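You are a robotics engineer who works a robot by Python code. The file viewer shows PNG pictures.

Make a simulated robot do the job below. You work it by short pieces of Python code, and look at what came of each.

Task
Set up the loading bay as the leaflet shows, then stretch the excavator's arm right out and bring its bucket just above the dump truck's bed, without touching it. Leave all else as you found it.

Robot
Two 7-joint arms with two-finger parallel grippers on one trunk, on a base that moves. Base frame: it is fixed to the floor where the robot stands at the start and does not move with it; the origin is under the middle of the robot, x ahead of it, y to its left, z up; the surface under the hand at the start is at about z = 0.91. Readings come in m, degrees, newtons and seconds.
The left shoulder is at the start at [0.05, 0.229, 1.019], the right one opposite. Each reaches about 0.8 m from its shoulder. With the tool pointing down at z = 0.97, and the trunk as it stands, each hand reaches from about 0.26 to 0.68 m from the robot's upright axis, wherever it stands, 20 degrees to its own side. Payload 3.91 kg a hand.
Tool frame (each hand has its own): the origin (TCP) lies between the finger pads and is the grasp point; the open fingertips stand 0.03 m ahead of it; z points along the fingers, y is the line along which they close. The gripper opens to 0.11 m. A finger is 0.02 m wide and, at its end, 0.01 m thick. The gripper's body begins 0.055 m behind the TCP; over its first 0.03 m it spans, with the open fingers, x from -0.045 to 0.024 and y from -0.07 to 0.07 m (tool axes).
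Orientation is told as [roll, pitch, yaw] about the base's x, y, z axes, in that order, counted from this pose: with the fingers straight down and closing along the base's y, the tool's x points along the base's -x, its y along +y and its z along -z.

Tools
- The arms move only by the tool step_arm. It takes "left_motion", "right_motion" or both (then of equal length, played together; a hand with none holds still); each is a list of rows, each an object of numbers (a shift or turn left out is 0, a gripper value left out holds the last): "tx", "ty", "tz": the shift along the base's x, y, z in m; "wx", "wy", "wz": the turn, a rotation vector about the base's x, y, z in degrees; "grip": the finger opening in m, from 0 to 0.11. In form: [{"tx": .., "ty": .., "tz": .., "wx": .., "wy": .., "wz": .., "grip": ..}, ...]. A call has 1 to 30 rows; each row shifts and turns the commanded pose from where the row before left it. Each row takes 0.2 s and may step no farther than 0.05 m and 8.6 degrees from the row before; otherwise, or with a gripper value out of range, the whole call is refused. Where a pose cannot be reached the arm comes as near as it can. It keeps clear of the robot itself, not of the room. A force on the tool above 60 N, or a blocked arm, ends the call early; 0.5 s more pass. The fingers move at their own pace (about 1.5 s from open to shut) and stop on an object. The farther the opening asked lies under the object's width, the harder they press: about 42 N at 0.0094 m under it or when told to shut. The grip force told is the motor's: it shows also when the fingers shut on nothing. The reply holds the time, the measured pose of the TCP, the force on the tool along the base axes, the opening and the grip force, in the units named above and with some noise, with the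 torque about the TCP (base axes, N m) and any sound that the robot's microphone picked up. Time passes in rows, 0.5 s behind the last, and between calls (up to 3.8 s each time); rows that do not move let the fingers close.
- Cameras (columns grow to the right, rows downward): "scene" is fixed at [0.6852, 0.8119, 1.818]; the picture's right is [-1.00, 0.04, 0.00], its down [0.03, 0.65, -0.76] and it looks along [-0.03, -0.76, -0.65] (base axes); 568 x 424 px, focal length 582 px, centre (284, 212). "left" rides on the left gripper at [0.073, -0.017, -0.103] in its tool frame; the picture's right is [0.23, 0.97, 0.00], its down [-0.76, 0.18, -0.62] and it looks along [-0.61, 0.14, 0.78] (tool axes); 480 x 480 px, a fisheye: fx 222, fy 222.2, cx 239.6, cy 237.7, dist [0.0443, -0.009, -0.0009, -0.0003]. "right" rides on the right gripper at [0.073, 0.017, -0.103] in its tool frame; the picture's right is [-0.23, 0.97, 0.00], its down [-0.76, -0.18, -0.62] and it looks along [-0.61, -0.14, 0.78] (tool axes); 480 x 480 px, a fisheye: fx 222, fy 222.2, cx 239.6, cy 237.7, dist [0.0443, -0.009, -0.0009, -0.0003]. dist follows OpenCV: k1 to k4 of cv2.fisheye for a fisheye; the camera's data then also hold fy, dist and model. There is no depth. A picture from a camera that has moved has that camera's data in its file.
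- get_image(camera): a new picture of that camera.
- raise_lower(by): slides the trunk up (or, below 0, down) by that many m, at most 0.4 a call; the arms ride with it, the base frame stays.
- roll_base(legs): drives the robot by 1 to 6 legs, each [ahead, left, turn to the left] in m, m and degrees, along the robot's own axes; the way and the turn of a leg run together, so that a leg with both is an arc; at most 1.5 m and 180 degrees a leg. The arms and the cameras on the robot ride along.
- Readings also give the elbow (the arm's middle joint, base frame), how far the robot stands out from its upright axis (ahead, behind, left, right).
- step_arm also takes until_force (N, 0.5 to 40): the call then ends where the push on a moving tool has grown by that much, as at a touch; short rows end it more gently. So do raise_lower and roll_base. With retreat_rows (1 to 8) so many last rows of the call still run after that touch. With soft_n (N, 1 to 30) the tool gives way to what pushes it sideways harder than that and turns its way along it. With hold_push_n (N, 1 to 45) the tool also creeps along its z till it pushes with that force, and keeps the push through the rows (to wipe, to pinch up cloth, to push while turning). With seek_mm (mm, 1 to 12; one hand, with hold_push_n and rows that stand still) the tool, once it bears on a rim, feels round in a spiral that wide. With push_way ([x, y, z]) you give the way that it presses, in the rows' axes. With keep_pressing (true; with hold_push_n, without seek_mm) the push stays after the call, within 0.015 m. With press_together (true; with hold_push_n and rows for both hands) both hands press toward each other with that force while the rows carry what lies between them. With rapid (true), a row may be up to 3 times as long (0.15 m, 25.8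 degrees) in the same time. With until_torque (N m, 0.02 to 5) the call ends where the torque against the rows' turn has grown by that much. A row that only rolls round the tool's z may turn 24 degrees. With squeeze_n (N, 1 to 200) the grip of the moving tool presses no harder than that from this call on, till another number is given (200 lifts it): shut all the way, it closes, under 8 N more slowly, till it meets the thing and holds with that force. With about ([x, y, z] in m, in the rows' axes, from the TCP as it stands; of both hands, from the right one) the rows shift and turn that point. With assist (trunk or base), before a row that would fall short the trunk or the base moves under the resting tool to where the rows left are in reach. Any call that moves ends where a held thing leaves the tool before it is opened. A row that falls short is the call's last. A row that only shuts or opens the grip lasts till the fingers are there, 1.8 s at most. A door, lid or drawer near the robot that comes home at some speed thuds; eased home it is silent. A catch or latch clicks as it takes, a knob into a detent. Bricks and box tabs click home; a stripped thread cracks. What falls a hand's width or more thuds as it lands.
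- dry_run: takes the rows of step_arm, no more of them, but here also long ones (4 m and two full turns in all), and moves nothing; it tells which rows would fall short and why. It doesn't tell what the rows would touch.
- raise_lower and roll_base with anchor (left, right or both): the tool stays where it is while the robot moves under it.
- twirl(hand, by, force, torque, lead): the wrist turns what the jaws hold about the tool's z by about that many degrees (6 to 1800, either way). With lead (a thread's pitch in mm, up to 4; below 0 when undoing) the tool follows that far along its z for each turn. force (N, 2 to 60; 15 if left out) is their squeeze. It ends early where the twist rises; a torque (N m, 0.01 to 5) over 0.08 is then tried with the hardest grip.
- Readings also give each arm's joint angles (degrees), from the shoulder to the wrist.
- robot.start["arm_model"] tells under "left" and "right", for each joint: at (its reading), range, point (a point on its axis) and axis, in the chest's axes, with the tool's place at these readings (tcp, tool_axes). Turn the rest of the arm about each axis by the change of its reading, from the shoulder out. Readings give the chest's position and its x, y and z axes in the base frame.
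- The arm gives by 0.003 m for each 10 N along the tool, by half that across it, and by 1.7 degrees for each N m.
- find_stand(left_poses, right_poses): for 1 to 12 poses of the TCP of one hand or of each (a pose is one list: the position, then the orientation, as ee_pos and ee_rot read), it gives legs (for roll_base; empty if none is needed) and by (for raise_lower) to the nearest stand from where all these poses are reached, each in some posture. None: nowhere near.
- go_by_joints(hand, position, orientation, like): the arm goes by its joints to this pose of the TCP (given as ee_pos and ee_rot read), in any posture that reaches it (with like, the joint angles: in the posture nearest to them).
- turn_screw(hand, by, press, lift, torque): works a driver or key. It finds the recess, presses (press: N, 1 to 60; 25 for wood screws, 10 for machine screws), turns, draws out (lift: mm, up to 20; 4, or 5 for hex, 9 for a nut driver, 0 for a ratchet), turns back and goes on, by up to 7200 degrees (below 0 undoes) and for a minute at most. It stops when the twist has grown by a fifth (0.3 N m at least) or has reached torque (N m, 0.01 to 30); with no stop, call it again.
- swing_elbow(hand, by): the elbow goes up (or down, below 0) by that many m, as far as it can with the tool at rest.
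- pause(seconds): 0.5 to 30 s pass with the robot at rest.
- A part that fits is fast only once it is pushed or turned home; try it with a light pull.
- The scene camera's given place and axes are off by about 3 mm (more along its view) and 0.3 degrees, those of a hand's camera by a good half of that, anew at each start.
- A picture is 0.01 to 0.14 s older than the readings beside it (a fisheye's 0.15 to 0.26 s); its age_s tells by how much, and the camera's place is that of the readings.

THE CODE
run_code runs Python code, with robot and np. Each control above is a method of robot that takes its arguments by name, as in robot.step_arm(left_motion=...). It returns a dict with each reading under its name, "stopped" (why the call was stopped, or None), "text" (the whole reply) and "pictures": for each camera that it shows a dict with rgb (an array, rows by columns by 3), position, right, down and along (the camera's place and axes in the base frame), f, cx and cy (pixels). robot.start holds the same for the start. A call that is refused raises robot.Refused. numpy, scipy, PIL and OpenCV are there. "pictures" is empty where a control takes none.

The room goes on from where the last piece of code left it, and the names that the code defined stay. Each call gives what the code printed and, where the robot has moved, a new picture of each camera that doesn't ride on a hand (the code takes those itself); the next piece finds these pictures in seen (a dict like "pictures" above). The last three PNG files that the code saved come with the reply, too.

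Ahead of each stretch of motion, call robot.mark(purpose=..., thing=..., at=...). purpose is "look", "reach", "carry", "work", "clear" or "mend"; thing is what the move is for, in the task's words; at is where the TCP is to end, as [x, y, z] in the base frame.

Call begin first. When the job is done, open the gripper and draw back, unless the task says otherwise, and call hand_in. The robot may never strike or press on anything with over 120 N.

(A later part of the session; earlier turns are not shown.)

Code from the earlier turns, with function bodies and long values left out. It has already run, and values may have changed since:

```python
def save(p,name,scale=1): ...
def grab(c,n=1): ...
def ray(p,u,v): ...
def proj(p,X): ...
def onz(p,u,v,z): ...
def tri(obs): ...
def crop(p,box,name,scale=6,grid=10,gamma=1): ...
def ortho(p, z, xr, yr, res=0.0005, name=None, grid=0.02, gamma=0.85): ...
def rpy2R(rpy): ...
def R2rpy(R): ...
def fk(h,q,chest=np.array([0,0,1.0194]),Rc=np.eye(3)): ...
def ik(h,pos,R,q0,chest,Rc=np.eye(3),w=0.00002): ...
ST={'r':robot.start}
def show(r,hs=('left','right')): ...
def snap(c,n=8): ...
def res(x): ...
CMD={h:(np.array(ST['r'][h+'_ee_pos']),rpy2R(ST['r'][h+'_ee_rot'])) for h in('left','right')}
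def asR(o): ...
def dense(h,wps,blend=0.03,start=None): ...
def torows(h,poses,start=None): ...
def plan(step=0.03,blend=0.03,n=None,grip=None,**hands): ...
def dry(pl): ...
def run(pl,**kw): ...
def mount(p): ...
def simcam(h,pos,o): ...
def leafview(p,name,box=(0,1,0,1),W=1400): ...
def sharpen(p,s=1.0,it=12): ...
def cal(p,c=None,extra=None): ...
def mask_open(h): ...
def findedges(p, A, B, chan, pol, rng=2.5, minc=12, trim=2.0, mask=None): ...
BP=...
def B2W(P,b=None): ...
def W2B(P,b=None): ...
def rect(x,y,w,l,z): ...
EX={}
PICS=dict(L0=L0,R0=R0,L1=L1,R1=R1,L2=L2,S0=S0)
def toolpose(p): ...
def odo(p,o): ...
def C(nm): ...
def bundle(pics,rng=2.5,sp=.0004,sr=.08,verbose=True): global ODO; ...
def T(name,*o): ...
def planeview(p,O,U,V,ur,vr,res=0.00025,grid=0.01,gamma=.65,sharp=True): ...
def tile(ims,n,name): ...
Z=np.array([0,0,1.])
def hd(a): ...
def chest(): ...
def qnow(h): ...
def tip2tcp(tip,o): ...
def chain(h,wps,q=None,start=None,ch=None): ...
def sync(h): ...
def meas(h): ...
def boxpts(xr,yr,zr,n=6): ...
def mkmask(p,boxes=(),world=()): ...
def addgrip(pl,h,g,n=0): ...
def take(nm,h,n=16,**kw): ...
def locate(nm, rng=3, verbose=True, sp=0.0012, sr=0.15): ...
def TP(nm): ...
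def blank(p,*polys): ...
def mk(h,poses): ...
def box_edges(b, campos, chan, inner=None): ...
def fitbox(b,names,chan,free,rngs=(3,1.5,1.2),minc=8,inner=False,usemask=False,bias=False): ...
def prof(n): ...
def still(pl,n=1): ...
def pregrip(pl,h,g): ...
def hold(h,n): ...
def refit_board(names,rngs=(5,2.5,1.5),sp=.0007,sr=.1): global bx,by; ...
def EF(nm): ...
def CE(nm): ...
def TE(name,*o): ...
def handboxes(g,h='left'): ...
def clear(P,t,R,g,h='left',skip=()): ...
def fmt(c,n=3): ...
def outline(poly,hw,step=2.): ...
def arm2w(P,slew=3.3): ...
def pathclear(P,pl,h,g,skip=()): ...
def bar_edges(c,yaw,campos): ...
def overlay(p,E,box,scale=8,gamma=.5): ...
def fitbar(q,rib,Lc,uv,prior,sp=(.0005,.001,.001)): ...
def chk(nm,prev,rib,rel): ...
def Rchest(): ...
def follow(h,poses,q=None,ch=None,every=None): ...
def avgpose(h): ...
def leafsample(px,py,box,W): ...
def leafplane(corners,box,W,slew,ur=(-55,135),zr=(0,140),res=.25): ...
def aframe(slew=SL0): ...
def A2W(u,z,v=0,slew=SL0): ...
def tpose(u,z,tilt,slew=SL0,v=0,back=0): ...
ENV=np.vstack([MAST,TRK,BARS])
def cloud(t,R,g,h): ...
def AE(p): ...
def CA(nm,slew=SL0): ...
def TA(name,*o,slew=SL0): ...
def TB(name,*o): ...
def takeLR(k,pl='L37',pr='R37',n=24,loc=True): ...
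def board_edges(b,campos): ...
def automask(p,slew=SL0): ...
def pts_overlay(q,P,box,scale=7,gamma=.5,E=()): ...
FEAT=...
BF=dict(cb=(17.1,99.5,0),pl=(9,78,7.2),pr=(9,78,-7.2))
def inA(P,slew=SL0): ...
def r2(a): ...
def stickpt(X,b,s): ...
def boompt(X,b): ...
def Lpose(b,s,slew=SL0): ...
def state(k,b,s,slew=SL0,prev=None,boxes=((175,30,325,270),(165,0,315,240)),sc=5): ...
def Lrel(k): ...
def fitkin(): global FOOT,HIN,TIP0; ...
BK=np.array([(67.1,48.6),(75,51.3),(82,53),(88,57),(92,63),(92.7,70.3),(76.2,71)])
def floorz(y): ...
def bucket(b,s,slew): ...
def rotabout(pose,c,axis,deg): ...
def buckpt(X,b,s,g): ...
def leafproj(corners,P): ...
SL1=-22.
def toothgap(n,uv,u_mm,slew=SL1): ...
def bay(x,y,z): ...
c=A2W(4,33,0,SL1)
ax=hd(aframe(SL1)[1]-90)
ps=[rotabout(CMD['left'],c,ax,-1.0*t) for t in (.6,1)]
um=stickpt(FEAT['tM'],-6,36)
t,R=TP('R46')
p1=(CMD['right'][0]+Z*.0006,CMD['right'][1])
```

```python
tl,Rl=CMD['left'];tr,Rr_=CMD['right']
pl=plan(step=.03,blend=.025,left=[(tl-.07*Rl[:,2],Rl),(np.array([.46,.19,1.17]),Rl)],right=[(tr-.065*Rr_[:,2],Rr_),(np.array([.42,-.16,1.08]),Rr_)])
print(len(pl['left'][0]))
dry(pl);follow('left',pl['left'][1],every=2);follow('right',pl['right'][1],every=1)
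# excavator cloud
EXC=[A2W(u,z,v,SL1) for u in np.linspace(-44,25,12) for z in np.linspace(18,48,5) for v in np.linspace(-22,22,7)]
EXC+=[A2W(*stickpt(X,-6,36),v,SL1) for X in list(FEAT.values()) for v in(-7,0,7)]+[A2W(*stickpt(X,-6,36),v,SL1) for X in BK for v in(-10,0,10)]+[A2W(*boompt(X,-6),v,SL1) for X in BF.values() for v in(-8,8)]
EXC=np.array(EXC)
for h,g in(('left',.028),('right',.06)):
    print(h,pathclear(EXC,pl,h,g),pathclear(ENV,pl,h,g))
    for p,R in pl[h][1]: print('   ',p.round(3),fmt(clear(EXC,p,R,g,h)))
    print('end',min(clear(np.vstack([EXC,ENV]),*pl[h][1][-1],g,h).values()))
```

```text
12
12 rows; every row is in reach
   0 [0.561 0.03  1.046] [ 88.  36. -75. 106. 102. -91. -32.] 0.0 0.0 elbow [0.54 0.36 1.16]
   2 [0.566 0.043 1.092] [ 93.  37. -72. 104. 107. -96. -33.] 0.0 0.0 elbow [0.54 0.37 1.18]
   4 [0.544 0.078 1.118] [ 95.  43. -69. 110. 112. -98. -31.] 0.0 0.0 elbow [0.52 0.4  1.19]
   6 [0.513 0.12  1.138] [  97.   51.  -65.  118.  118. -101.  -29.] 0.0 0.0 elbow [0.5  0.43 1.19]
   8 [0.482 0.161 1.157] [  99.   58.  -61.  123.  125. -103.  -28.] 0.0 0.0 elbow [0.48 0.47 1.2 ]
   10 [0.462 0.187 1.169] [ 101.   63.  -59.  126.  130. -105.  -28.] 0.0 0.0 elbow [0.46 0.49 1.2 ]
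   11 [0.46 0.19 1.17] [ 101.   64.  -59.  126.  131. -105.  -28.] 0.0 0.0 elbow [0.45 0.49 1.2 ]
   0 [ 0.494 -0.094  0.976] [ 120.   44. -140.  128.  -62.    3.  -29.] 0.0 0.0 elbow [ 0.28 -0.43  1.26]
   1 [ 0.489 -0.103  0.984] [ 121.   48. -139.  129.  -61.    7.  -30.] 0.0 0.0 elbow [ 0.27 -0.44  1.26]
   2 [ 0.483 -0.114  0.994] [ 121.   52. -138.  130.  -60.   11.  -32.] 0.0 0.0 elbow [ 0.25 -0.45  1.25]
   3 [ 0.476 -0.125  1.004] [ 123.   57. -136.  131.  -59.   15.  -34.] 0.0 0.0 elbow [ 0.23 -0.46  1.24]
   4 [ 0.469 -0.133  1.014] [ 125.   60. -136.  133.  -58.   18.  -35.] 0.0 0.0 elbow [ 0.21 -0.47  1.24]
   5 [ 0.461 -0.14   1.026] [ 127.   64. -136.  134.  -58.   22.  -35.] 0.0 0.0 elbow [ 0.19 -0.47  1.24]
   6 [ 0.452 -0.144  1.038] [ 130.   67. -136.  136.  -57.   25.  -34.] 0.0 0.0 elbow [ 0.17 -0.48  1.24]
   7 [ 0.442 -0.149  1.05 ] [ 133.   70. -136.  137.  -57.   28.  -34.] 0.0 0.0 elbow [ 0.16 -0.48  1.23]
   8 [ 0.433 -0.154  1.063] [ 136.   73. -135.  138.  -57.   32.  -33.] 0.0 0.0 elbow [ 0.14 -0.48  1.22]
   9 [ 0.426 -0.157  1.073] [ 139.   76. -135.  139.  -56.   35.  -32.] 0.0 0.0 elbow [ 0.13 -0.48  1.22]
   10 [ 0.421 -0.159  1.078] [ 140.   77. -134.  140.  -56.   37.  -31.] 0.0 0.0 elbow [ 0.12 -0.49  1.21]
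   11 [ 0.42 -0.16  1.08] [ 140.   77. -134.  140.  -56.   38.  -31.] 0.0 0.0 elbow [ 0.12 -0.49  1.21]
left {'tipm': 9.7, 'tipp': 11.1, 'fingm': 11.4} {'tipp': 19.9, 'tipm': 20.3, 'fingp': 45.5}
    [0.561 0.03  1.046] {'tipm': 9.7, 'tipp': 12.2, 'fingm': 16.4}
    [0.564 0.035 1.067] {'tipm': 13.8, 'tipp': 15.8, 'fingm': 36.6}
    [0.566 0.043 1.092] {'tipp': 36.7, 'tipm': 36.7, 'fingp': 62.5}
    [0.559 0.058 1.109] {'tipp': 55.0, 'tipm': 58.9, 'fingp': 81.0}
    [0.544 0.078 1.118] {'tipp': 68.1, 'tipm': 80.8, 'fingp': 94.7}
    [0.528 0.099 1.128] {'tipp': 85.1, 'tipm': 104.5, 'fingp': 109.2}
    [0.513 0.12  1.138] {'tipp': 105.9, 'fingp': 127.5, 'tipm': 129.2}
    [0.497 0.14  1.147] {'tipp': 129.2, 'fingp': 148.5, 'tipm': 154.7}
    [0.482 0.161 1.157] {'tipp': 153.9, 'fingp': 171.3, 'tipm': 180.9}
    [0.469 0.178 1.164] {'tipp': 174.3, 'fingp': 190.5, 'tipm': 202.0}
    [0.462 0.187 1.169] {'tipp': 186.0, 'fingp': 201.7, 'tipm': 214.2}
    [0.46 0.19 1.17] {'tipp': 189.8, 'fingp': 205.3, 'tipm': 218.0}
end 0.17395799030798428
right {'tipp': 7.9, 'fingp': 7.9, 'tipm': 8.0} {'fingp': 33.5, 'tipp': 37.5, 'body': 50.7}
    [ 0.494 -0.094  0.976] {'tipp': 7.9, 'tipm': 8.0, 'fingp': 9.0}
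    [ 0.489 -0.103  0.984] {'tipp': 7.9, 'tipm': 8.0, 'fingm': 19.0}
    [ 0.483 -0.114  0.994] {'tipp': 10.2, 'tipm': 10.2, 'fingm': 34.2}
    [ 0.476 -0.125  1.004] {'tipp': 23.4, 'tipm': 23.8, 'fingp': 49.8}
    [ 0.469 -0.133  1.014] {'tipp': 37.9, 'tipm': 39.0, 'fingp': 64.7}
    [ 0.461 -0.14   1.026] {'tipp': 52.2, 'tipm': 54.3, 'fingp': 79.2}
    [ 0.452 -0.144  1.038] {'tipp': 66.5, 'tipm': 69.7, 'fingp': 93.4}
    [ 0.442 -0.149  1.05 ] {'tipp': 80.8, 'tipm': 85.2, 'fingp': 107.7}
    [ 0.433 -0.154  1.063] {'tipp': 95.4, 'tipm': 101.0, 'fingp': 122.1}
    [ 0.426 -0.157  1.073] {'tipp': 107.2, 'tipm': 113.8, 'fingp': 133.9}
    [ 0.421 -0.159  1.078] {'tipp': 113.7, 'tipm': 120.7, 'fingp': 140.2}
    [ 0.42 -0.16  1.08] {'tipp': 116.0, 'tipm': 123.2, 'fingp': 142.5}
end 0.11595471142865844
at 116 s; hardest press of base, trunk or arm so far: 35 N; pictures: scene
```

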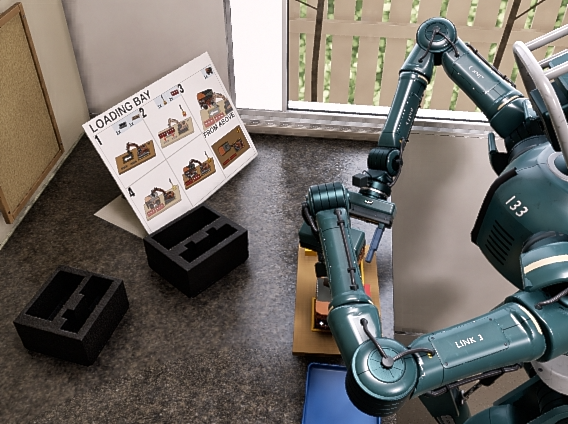

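```python
pl=plan(step=.03,blend=.025,left=[(tl-.07*Rl[:,2],Rl),(np.array([.46,.19,1.17]),Rl)],right=[(tr-.055*Rr_[:,2],Rr_),(np.array([.44,-.115,1.11]),Rr_)])
dry(pl);follow('right',pl['right'][1],every=1)
print(pathclear(EXC,pl,'right',.06),pathclear(ENV,pl,'right',.06))
for (p,R),(p2,R2) in zip(pl['right'][1],pl['left'][1]): print('   ',p.round(3),fmt(clear(EXC,p,R,.06,'right')),fmt(clear(cloud(p2,R2,.028,'left'),p,R,.06,'right')))
```

```text
12 rows; every row is in reach
   0 [ 0.493 -0.094  0.976] [ 120.   44. -140.  128.  -62.    3.  -29.] 0.0 0.0 elbow [ 0.28 -0.43  1.26]
   1 [ 0.488 -0.103  0.984] [ 121.   48. -139.  129.  -61.    7.  -30.] 0.0 0.0 elbow [ 0.26 -0.44  1.26]
   2 [ 0.482 -0.115  0.995] [ 122.   53. -137.  131.  -60.   11.  -32.] 0.0 0.0 elbow [ 0.24 -0.45  1.25]
   3 [ 0.476 -0.123  1.008] [ 124.   56. -137.  132.  -59.   15.  -33.] 0.0 0.0 elbow [ 0.23 -0.46  1.25]
   4 [ 0.47  -0.125  1.022] [ 126.   58. -136.  133.  -58.   17.  -32.] 0.0 0.0 elbow [ 0.21 -0.46  1.25]
   5 [ 0.464 -0.124  1.038] [ 130.   59. -136.  134.  -58.   19.  -31.] 0.0 0.0 elbow [ 0.2  -0.47  1.26]
   6 [ 0.459 -0.122  1.055] [ 133.   60. -135.  136.  -57.   21.  -29.] 0.0 0.0 elbow [ 0.19 -0.47  1.26]
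   7 [ 0.453 -0.12   1.071] [ 136.   61. -134.  137.  -55.   23.  -27.] 0.0 0.0 elbow [ 0.19 -0.47  1.27]
   8 [ 0.448 -0.118  1.087] [ 139.   62. -133.  137.  -54.   26.  -25.] 0.0 0.0 elbow [ 0.18 -0.47  1.27]
   9 [ 0.443 -0.116  1.1  ] [ 141.   62. -132.  138.  -53.   27.  -24.] 0.0 0.0 elbow [ 0.17 -0.47  1.27]
   10 [ 0.441 -0.115  1.108] [ 142.   63. -131.  138.  -52.   28.  -24.] 0.0 0.0 elbow [ 0.17 -0.47  1.27]
   11 [ 0.44  -0.115  1.11 ] [ 142.   63. -131.  138.  -51.   29.  -23.] 0.0 0.0 elbow [ 0.17 -0.47  1.27]
{'tipp': 7.9, 'fingp': 7.9, 'tipm': 8.0} {'fingp': 33.6, 'tipp': 37.5, 'body': 50.9}
    [ 0.493 -0.094  0.976] {'tipp': 7.9, 'tipm': 8.0, 'fingp': 9.2} {'cam': 104.6, 'tipp': 107.9, 'tipm': 108.3}
    [ 0.488 -0.103  0.984] {'tipp': 7.9, 'tipm': 8.0, 'fingm': 19.9} {'cam': 122.9, 'tipp': 128.9, 'tipm': 129.3}
    [ 0.482 -0.115  0.995] {'tipp': 11.6, 'tipm': 11.9, 'fingp': 36.4} {'cam': 146.7, 'tipp': 154.4, 'tipm': 154.7}
    [ 0.476 -0.123  1.008] {'tipp': 24.2, 'tipm': 25.5, 'fingp': 50.8} {'cam': 166.1, 'tipm': 172.9, 'tipp': 173.6}
    [ 0.47  -0.125  1.022] {'tipp': 36.8, 'tipm': 39.3, 'fingp': 63.5} {'cam': 181.2, 'tipm': 184.9, 'tipp': 188.3}
    [ 0.464 -0.124  1.038] {'tipp': 50.0, 'tipm': 53.7, 'fingp': 75.7} {'tipm': 193.4, 'cam': 194.3, 'tipp': 200.8}
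    [ 0.459 -0.122  1.055] {'tipp': 64.9, 'tipm': 69.7, 'fingp': 89.4} {'tipm': 202.1, 'cam': 208.5, 'tipp': 214.4}
    [ 0.453 -0.12   1.071] {'tipp': 80.1, 'tipm': 85.9, 'fingp': 103.5} {'tipm': 212.3, 'cam': 224.1, 'fingm': 227.6}
    [ 0.448 -0.118  1.087] {'tipp': 95.9, 'tipm': 102.8, 'fingp': 118.5} {'tipm': 224.1, 'fingm': 239.7, 'cam': 240.6}
    [ 0.443 -0.116  1.1  ] {'tipp': 108.3, 'tipm': 116.0, 'fingp': 130.4} {'tipm': 234.8, 'fingm': 250.5, 'cam': 252.4}
    [ 0.441 -0.115  1.108] {'tipp': 115.7, 'tipm': 123.9, 'fingp': 137.5} {'tipm': 241.2, 'fingm': 256.9, 'cam': 259.2}
    [ 0.44  -0.115  1.11 ] {'tipp': 117.5, 'tipm': 126.3, 'fingp': 139.7} {'tipm': 243.3, 'fingm': 259.0, 'cam': 261.5}
at 116 s; hardest press of base, trunk or arm so far: 35 N; pictures: scene
```

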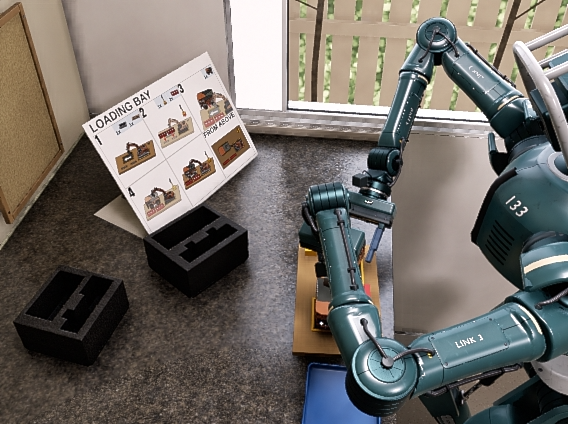

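```python
pl=plan(step=.03,blend=.025,grip={'left':(.08,3),'right':(.08,4)},left=[(tl-.07*Rl[:,2],Rl),(np.array([.46,.19,1.17]),Rl)],right=[(tr-.055*Rr_[:,2],Rr_),(np.array([.44,-.115,1.11]),Rr_)])
robot.mark(purpose='clear',thing='excavator',at=[.46,.19,1.17])
r=run(still(pl,1))
print(r['right_elbow'],r['left_elbow'])
takeLR(48);take('S48','scene',16)
tile([crop(PICS[n],(80,0,400,290),'a.png',2.5,0,.8) for n in('L48','R48')],2,'a.png')
crop(sharpen(PICS['S48'],.8,6),(270,190,420,370),'b.png',7,0,.8);
```

```text
t 119.0 stopped: None chest [0.1396, 0.0547, 1.1597]
  left [0.4598, 0.1893, 1.1688] [-0.3, -15.5, -117.9] F [-0.4, 0.1, -0.1] M [0.01, 0.02, 0.01] gap 0.0797 0.1 q [101.0, 63.9, -58.2, 126.9, 130.3, -105.2, -27.8]
  right [0.4407, -0.1131, 1.109] [0.2, 52.4, -117.6] F [0.0, 0.0, -0.3] M [0.01, 0.04, 0.0] gap 0.0801 0.1 q [131.6, 65.8, -119.3, 138.2, -59.0, 33.3, -16.9]
  >> left joints allow a turn about the tool's z of: [150.0, -210.0]
  >> right joints allow a turn about the tool's z of: [210.0, -160.0]
  >> hardest press of base, trunk or arm so far: 35 N
  >> stops so far: 2
  err mm [ 0.6 -0.3 -2.2] deg [ 0.03 -0.23 -0.21]
  err mm [-1.2  1.7 -0.1] deg [-0.17  0.17  0.12]
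[0.1779, -0.4759, 1.249] [0.4532, 0.4899, 1.199]
at 119 s; hardest press of base, trunk or arm so far: 35 N; pictures: scene, a.png, b.png
```

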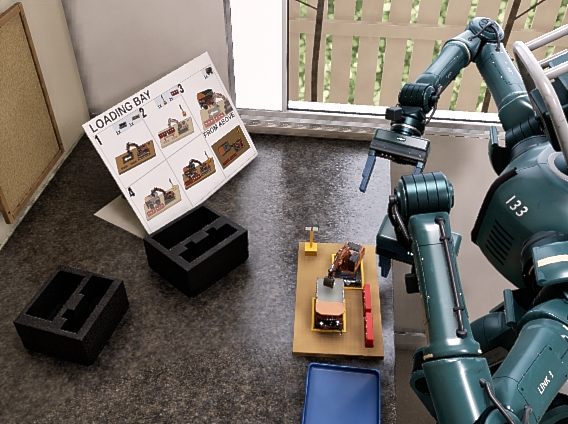

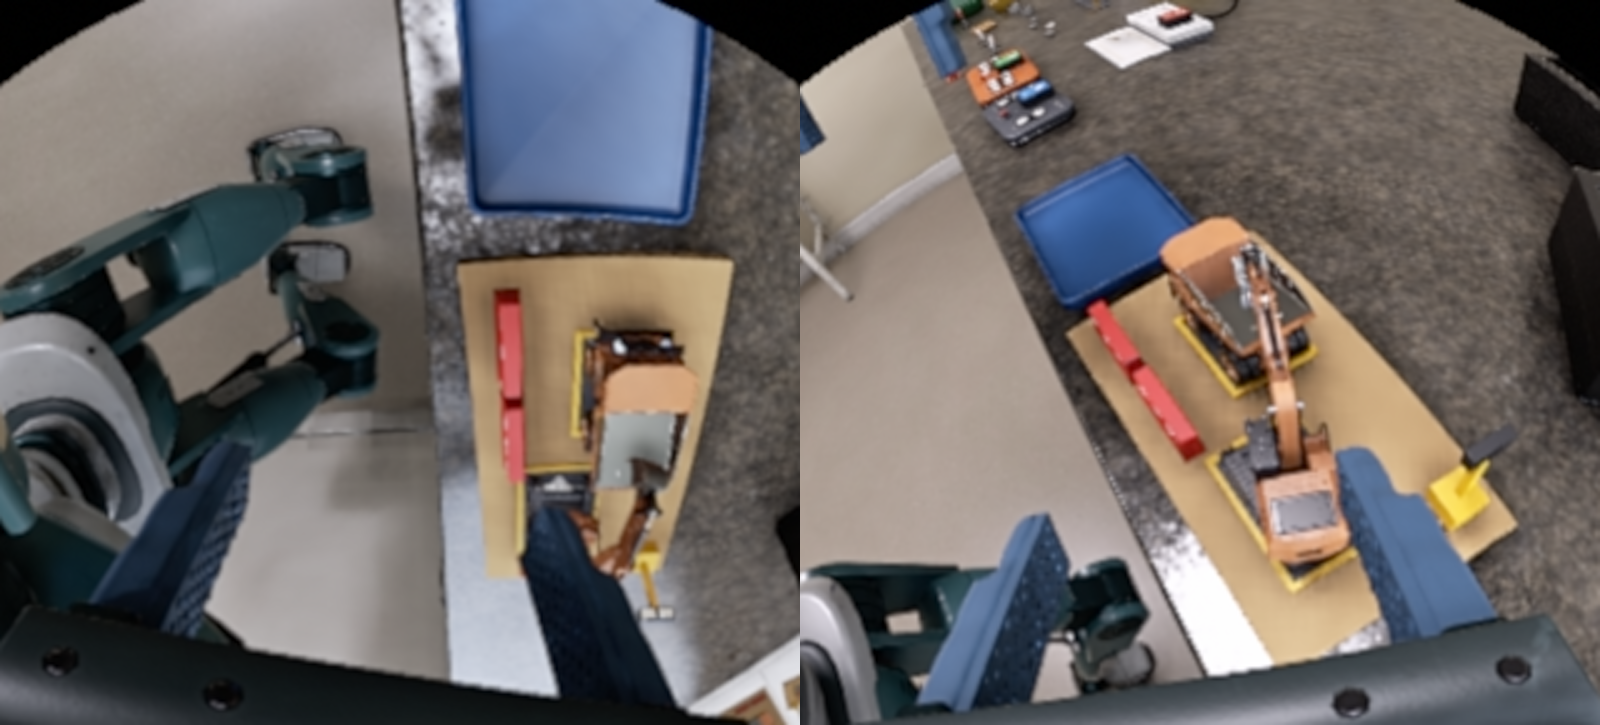

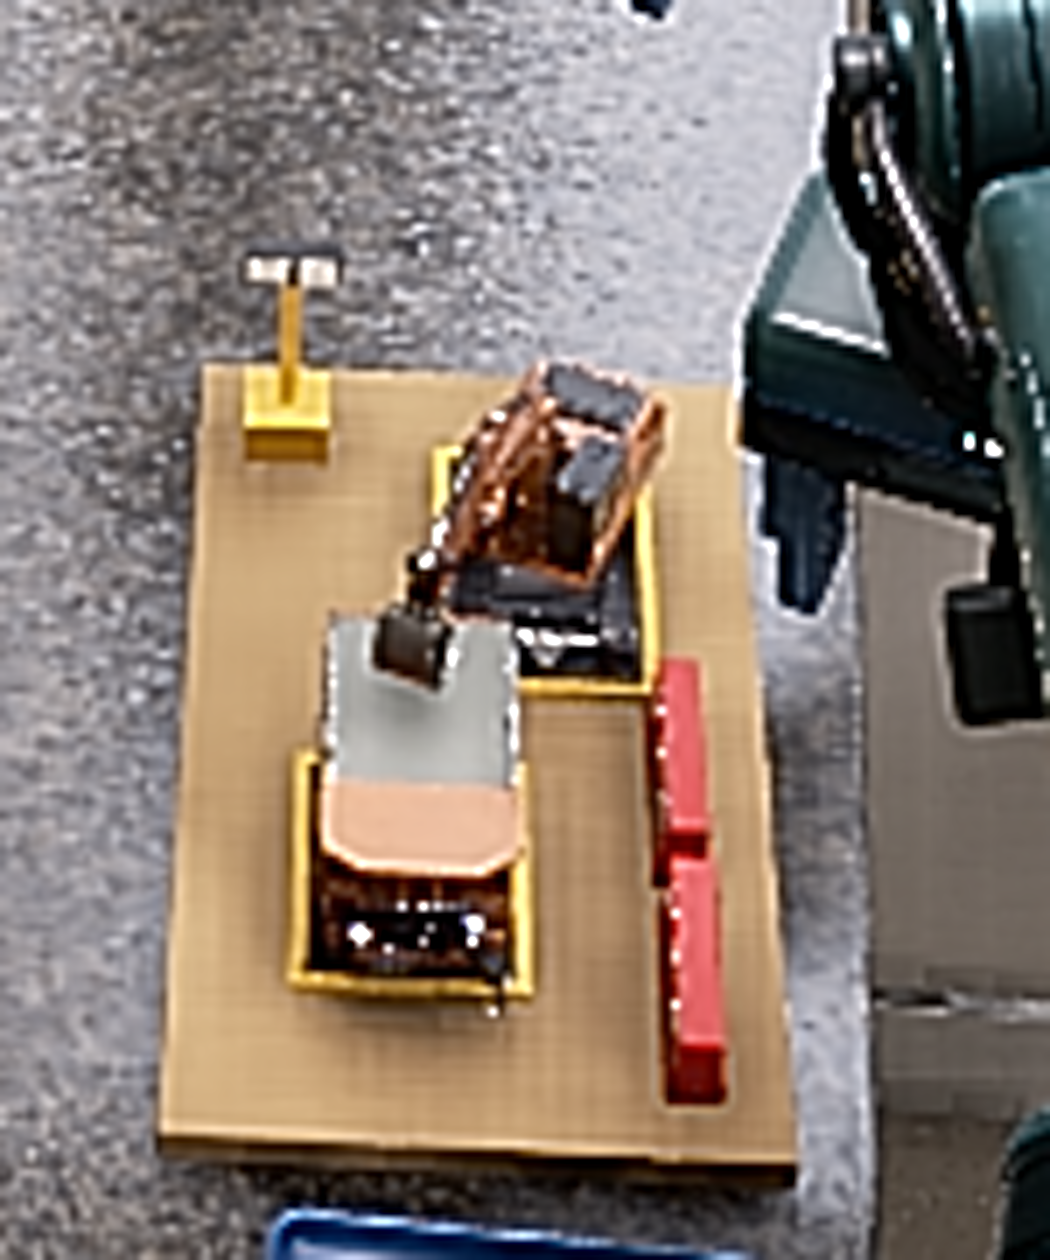

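```python
for n in('L48','R48'):
    automask(PICS[n],SL1);EX[n]=EX[n[0]+'47'].copy();locate(n,4,True,.0015,.12)
P=[A2W(*(stickpt(x,-6,36)+[.7,-1.5]),v-1,SL1) for x in BK for v in(-9,9)]+[bay(9,-36.8,51.3),bay(-9,-36.8,51.3)]+[A2W(*(stickpt(FEAT[k],-6,36)+[.7,-1]),-1,SL1) for k in('eye','link','bc')]
ims=[]
for n,bb in(('L48',(305,160,365,220)),('R48',(228,88,288,148))):
    ims+=[crop(sharpen(PICS[n],.9,8),bb,'a.png',11,5,.6),pts_overlay(C(n),P,bb,11,.6)]
tile(ims,2,'a.png')
tile([PICS['S0']['rgb'],PICS['S48']['rgb']],2,'b.png')
```

```text
L48 521 med 0.10 bias 0.00 tool [0.4615 0.1898 1.1684] [  -0.21  -15.66 -117.94] vs reading [0.9 0.1 0.7]
R48 472 med 0.19 bias 0.00 tool [ 0.4391 -0.1147  1.1088] [   0.11   52.23 -117.74] vs reading [ 0.3 -1.4 -1.1]
at 119 s; hardest press of base, trunk or arm so far: 35 N; pictures: a.png, b.png
```

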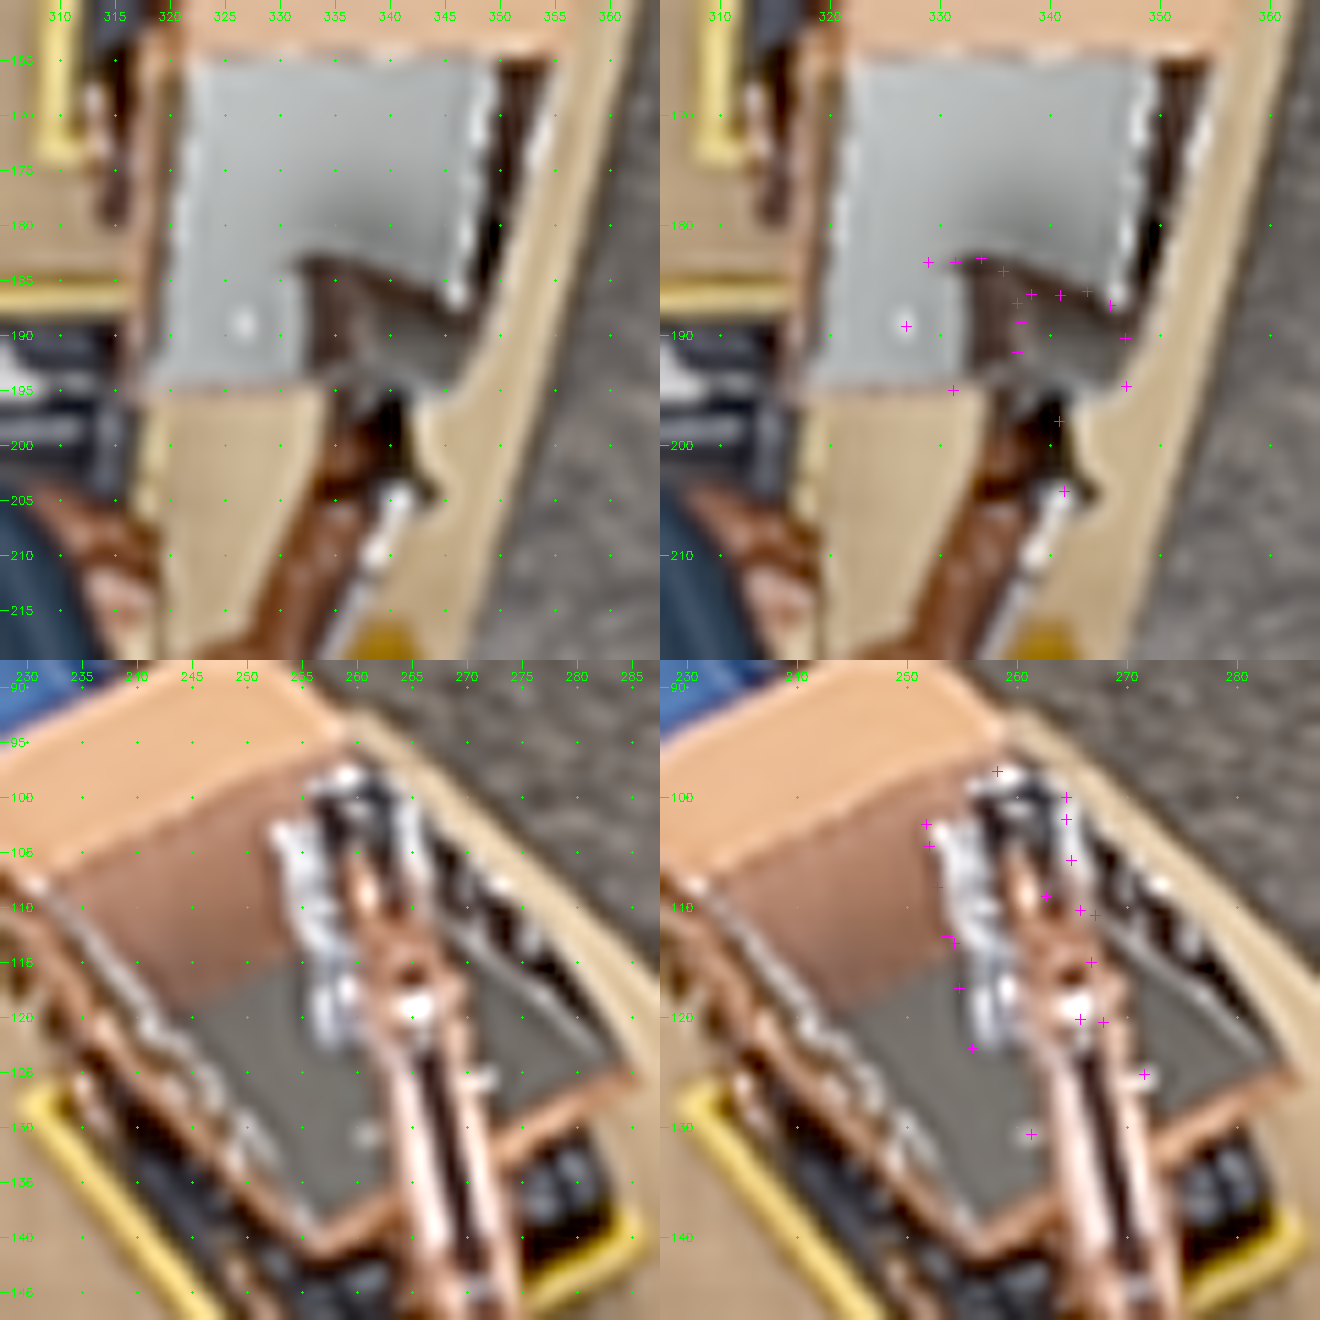

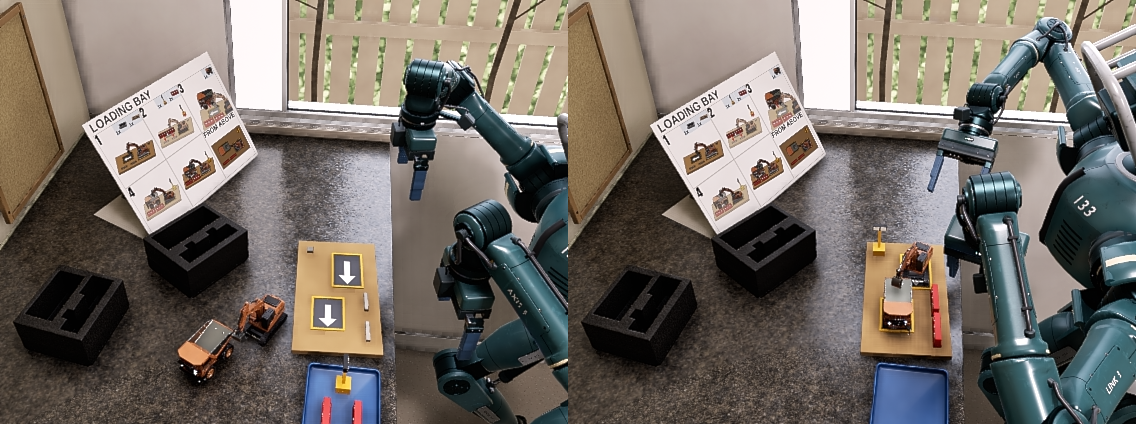

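```python
X=TB('tooth',('L48',330.4,183.5),('R48',257,122.7));Pb=(W2B(X)-[BP['tx'],BP['ty'],0])*1000;print('gap',Pb[2]-floorz(Pb[1]))
TB('dot',('L48',326.8,189),('R48',260.8,130.9));
print(ST['r']['text'])
```

```text
tooth bay xyz [ -6.1 -22.2  54.3] err [0.3, 0.3]
gap 6.081243244499753
dot bay xyz [ -9.4 -36.7  51. ] err [0.2, 0.2]
clock: 119.0
left_ee_pos: [0.4598, 0.1893, 1.1688]
left_ee_rot: [-0.3, -15.5, -117.9]
left_force: [-0.4, 0.1, -0.1]
left_moment: [0.01, 0.02, 0.01]
left_finger_gap: 0.0797
left_grip_force: 0.1
left_joint angles: [101.0, 63.9, -58.2, 126.9, 130.3, -105.2, -27.8]
left_elbow: [0.4532, 0.4899, 1.199]
right_ee_pos: [0.4407, -0.1131, 1.109]
right_ee_rot: [0.2, 52.4, -117.6]
right_force: [0.0, 0.0, -0.3]
right_moment: [0.01, 0.04, 0.0]
right_finger_gap: 0.0801
right_grip_force: 0.1
right_joint angles: [131.6, 65.8, -119.3, 138.2, -59.0, 33.3, -16.9]
right_elbow: [0.1779, -0.4759, 1.249]
left joints allow a turn about the tool's z of: [150.0, -210.0]
right joints allow a turn about the tool's z of: [210.0, -160.0]
trunk travel left (down, up): [-0.38, 0.123]
robot x, y, heading: [0.1404, 0.059, -14.2]
stands out: [0.388, 0.295, 0.568, 0.569]
chest position: [0.1396, 0.0547, 1.1597]
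chest axes: [[0.9693, -0.246, -0.0001], [0.246, 0.9693, 0.0], [0.0001, 0.0, 1.0]]
hardest press of base, trunk or arm so far: 35 N
stops so far: 2
at 119 s; hardest press of base, trunk or arm so far: 35 N; pictures: none, as the robot has not moved
```

Request:
hand_in()

```text
Handed in.
```

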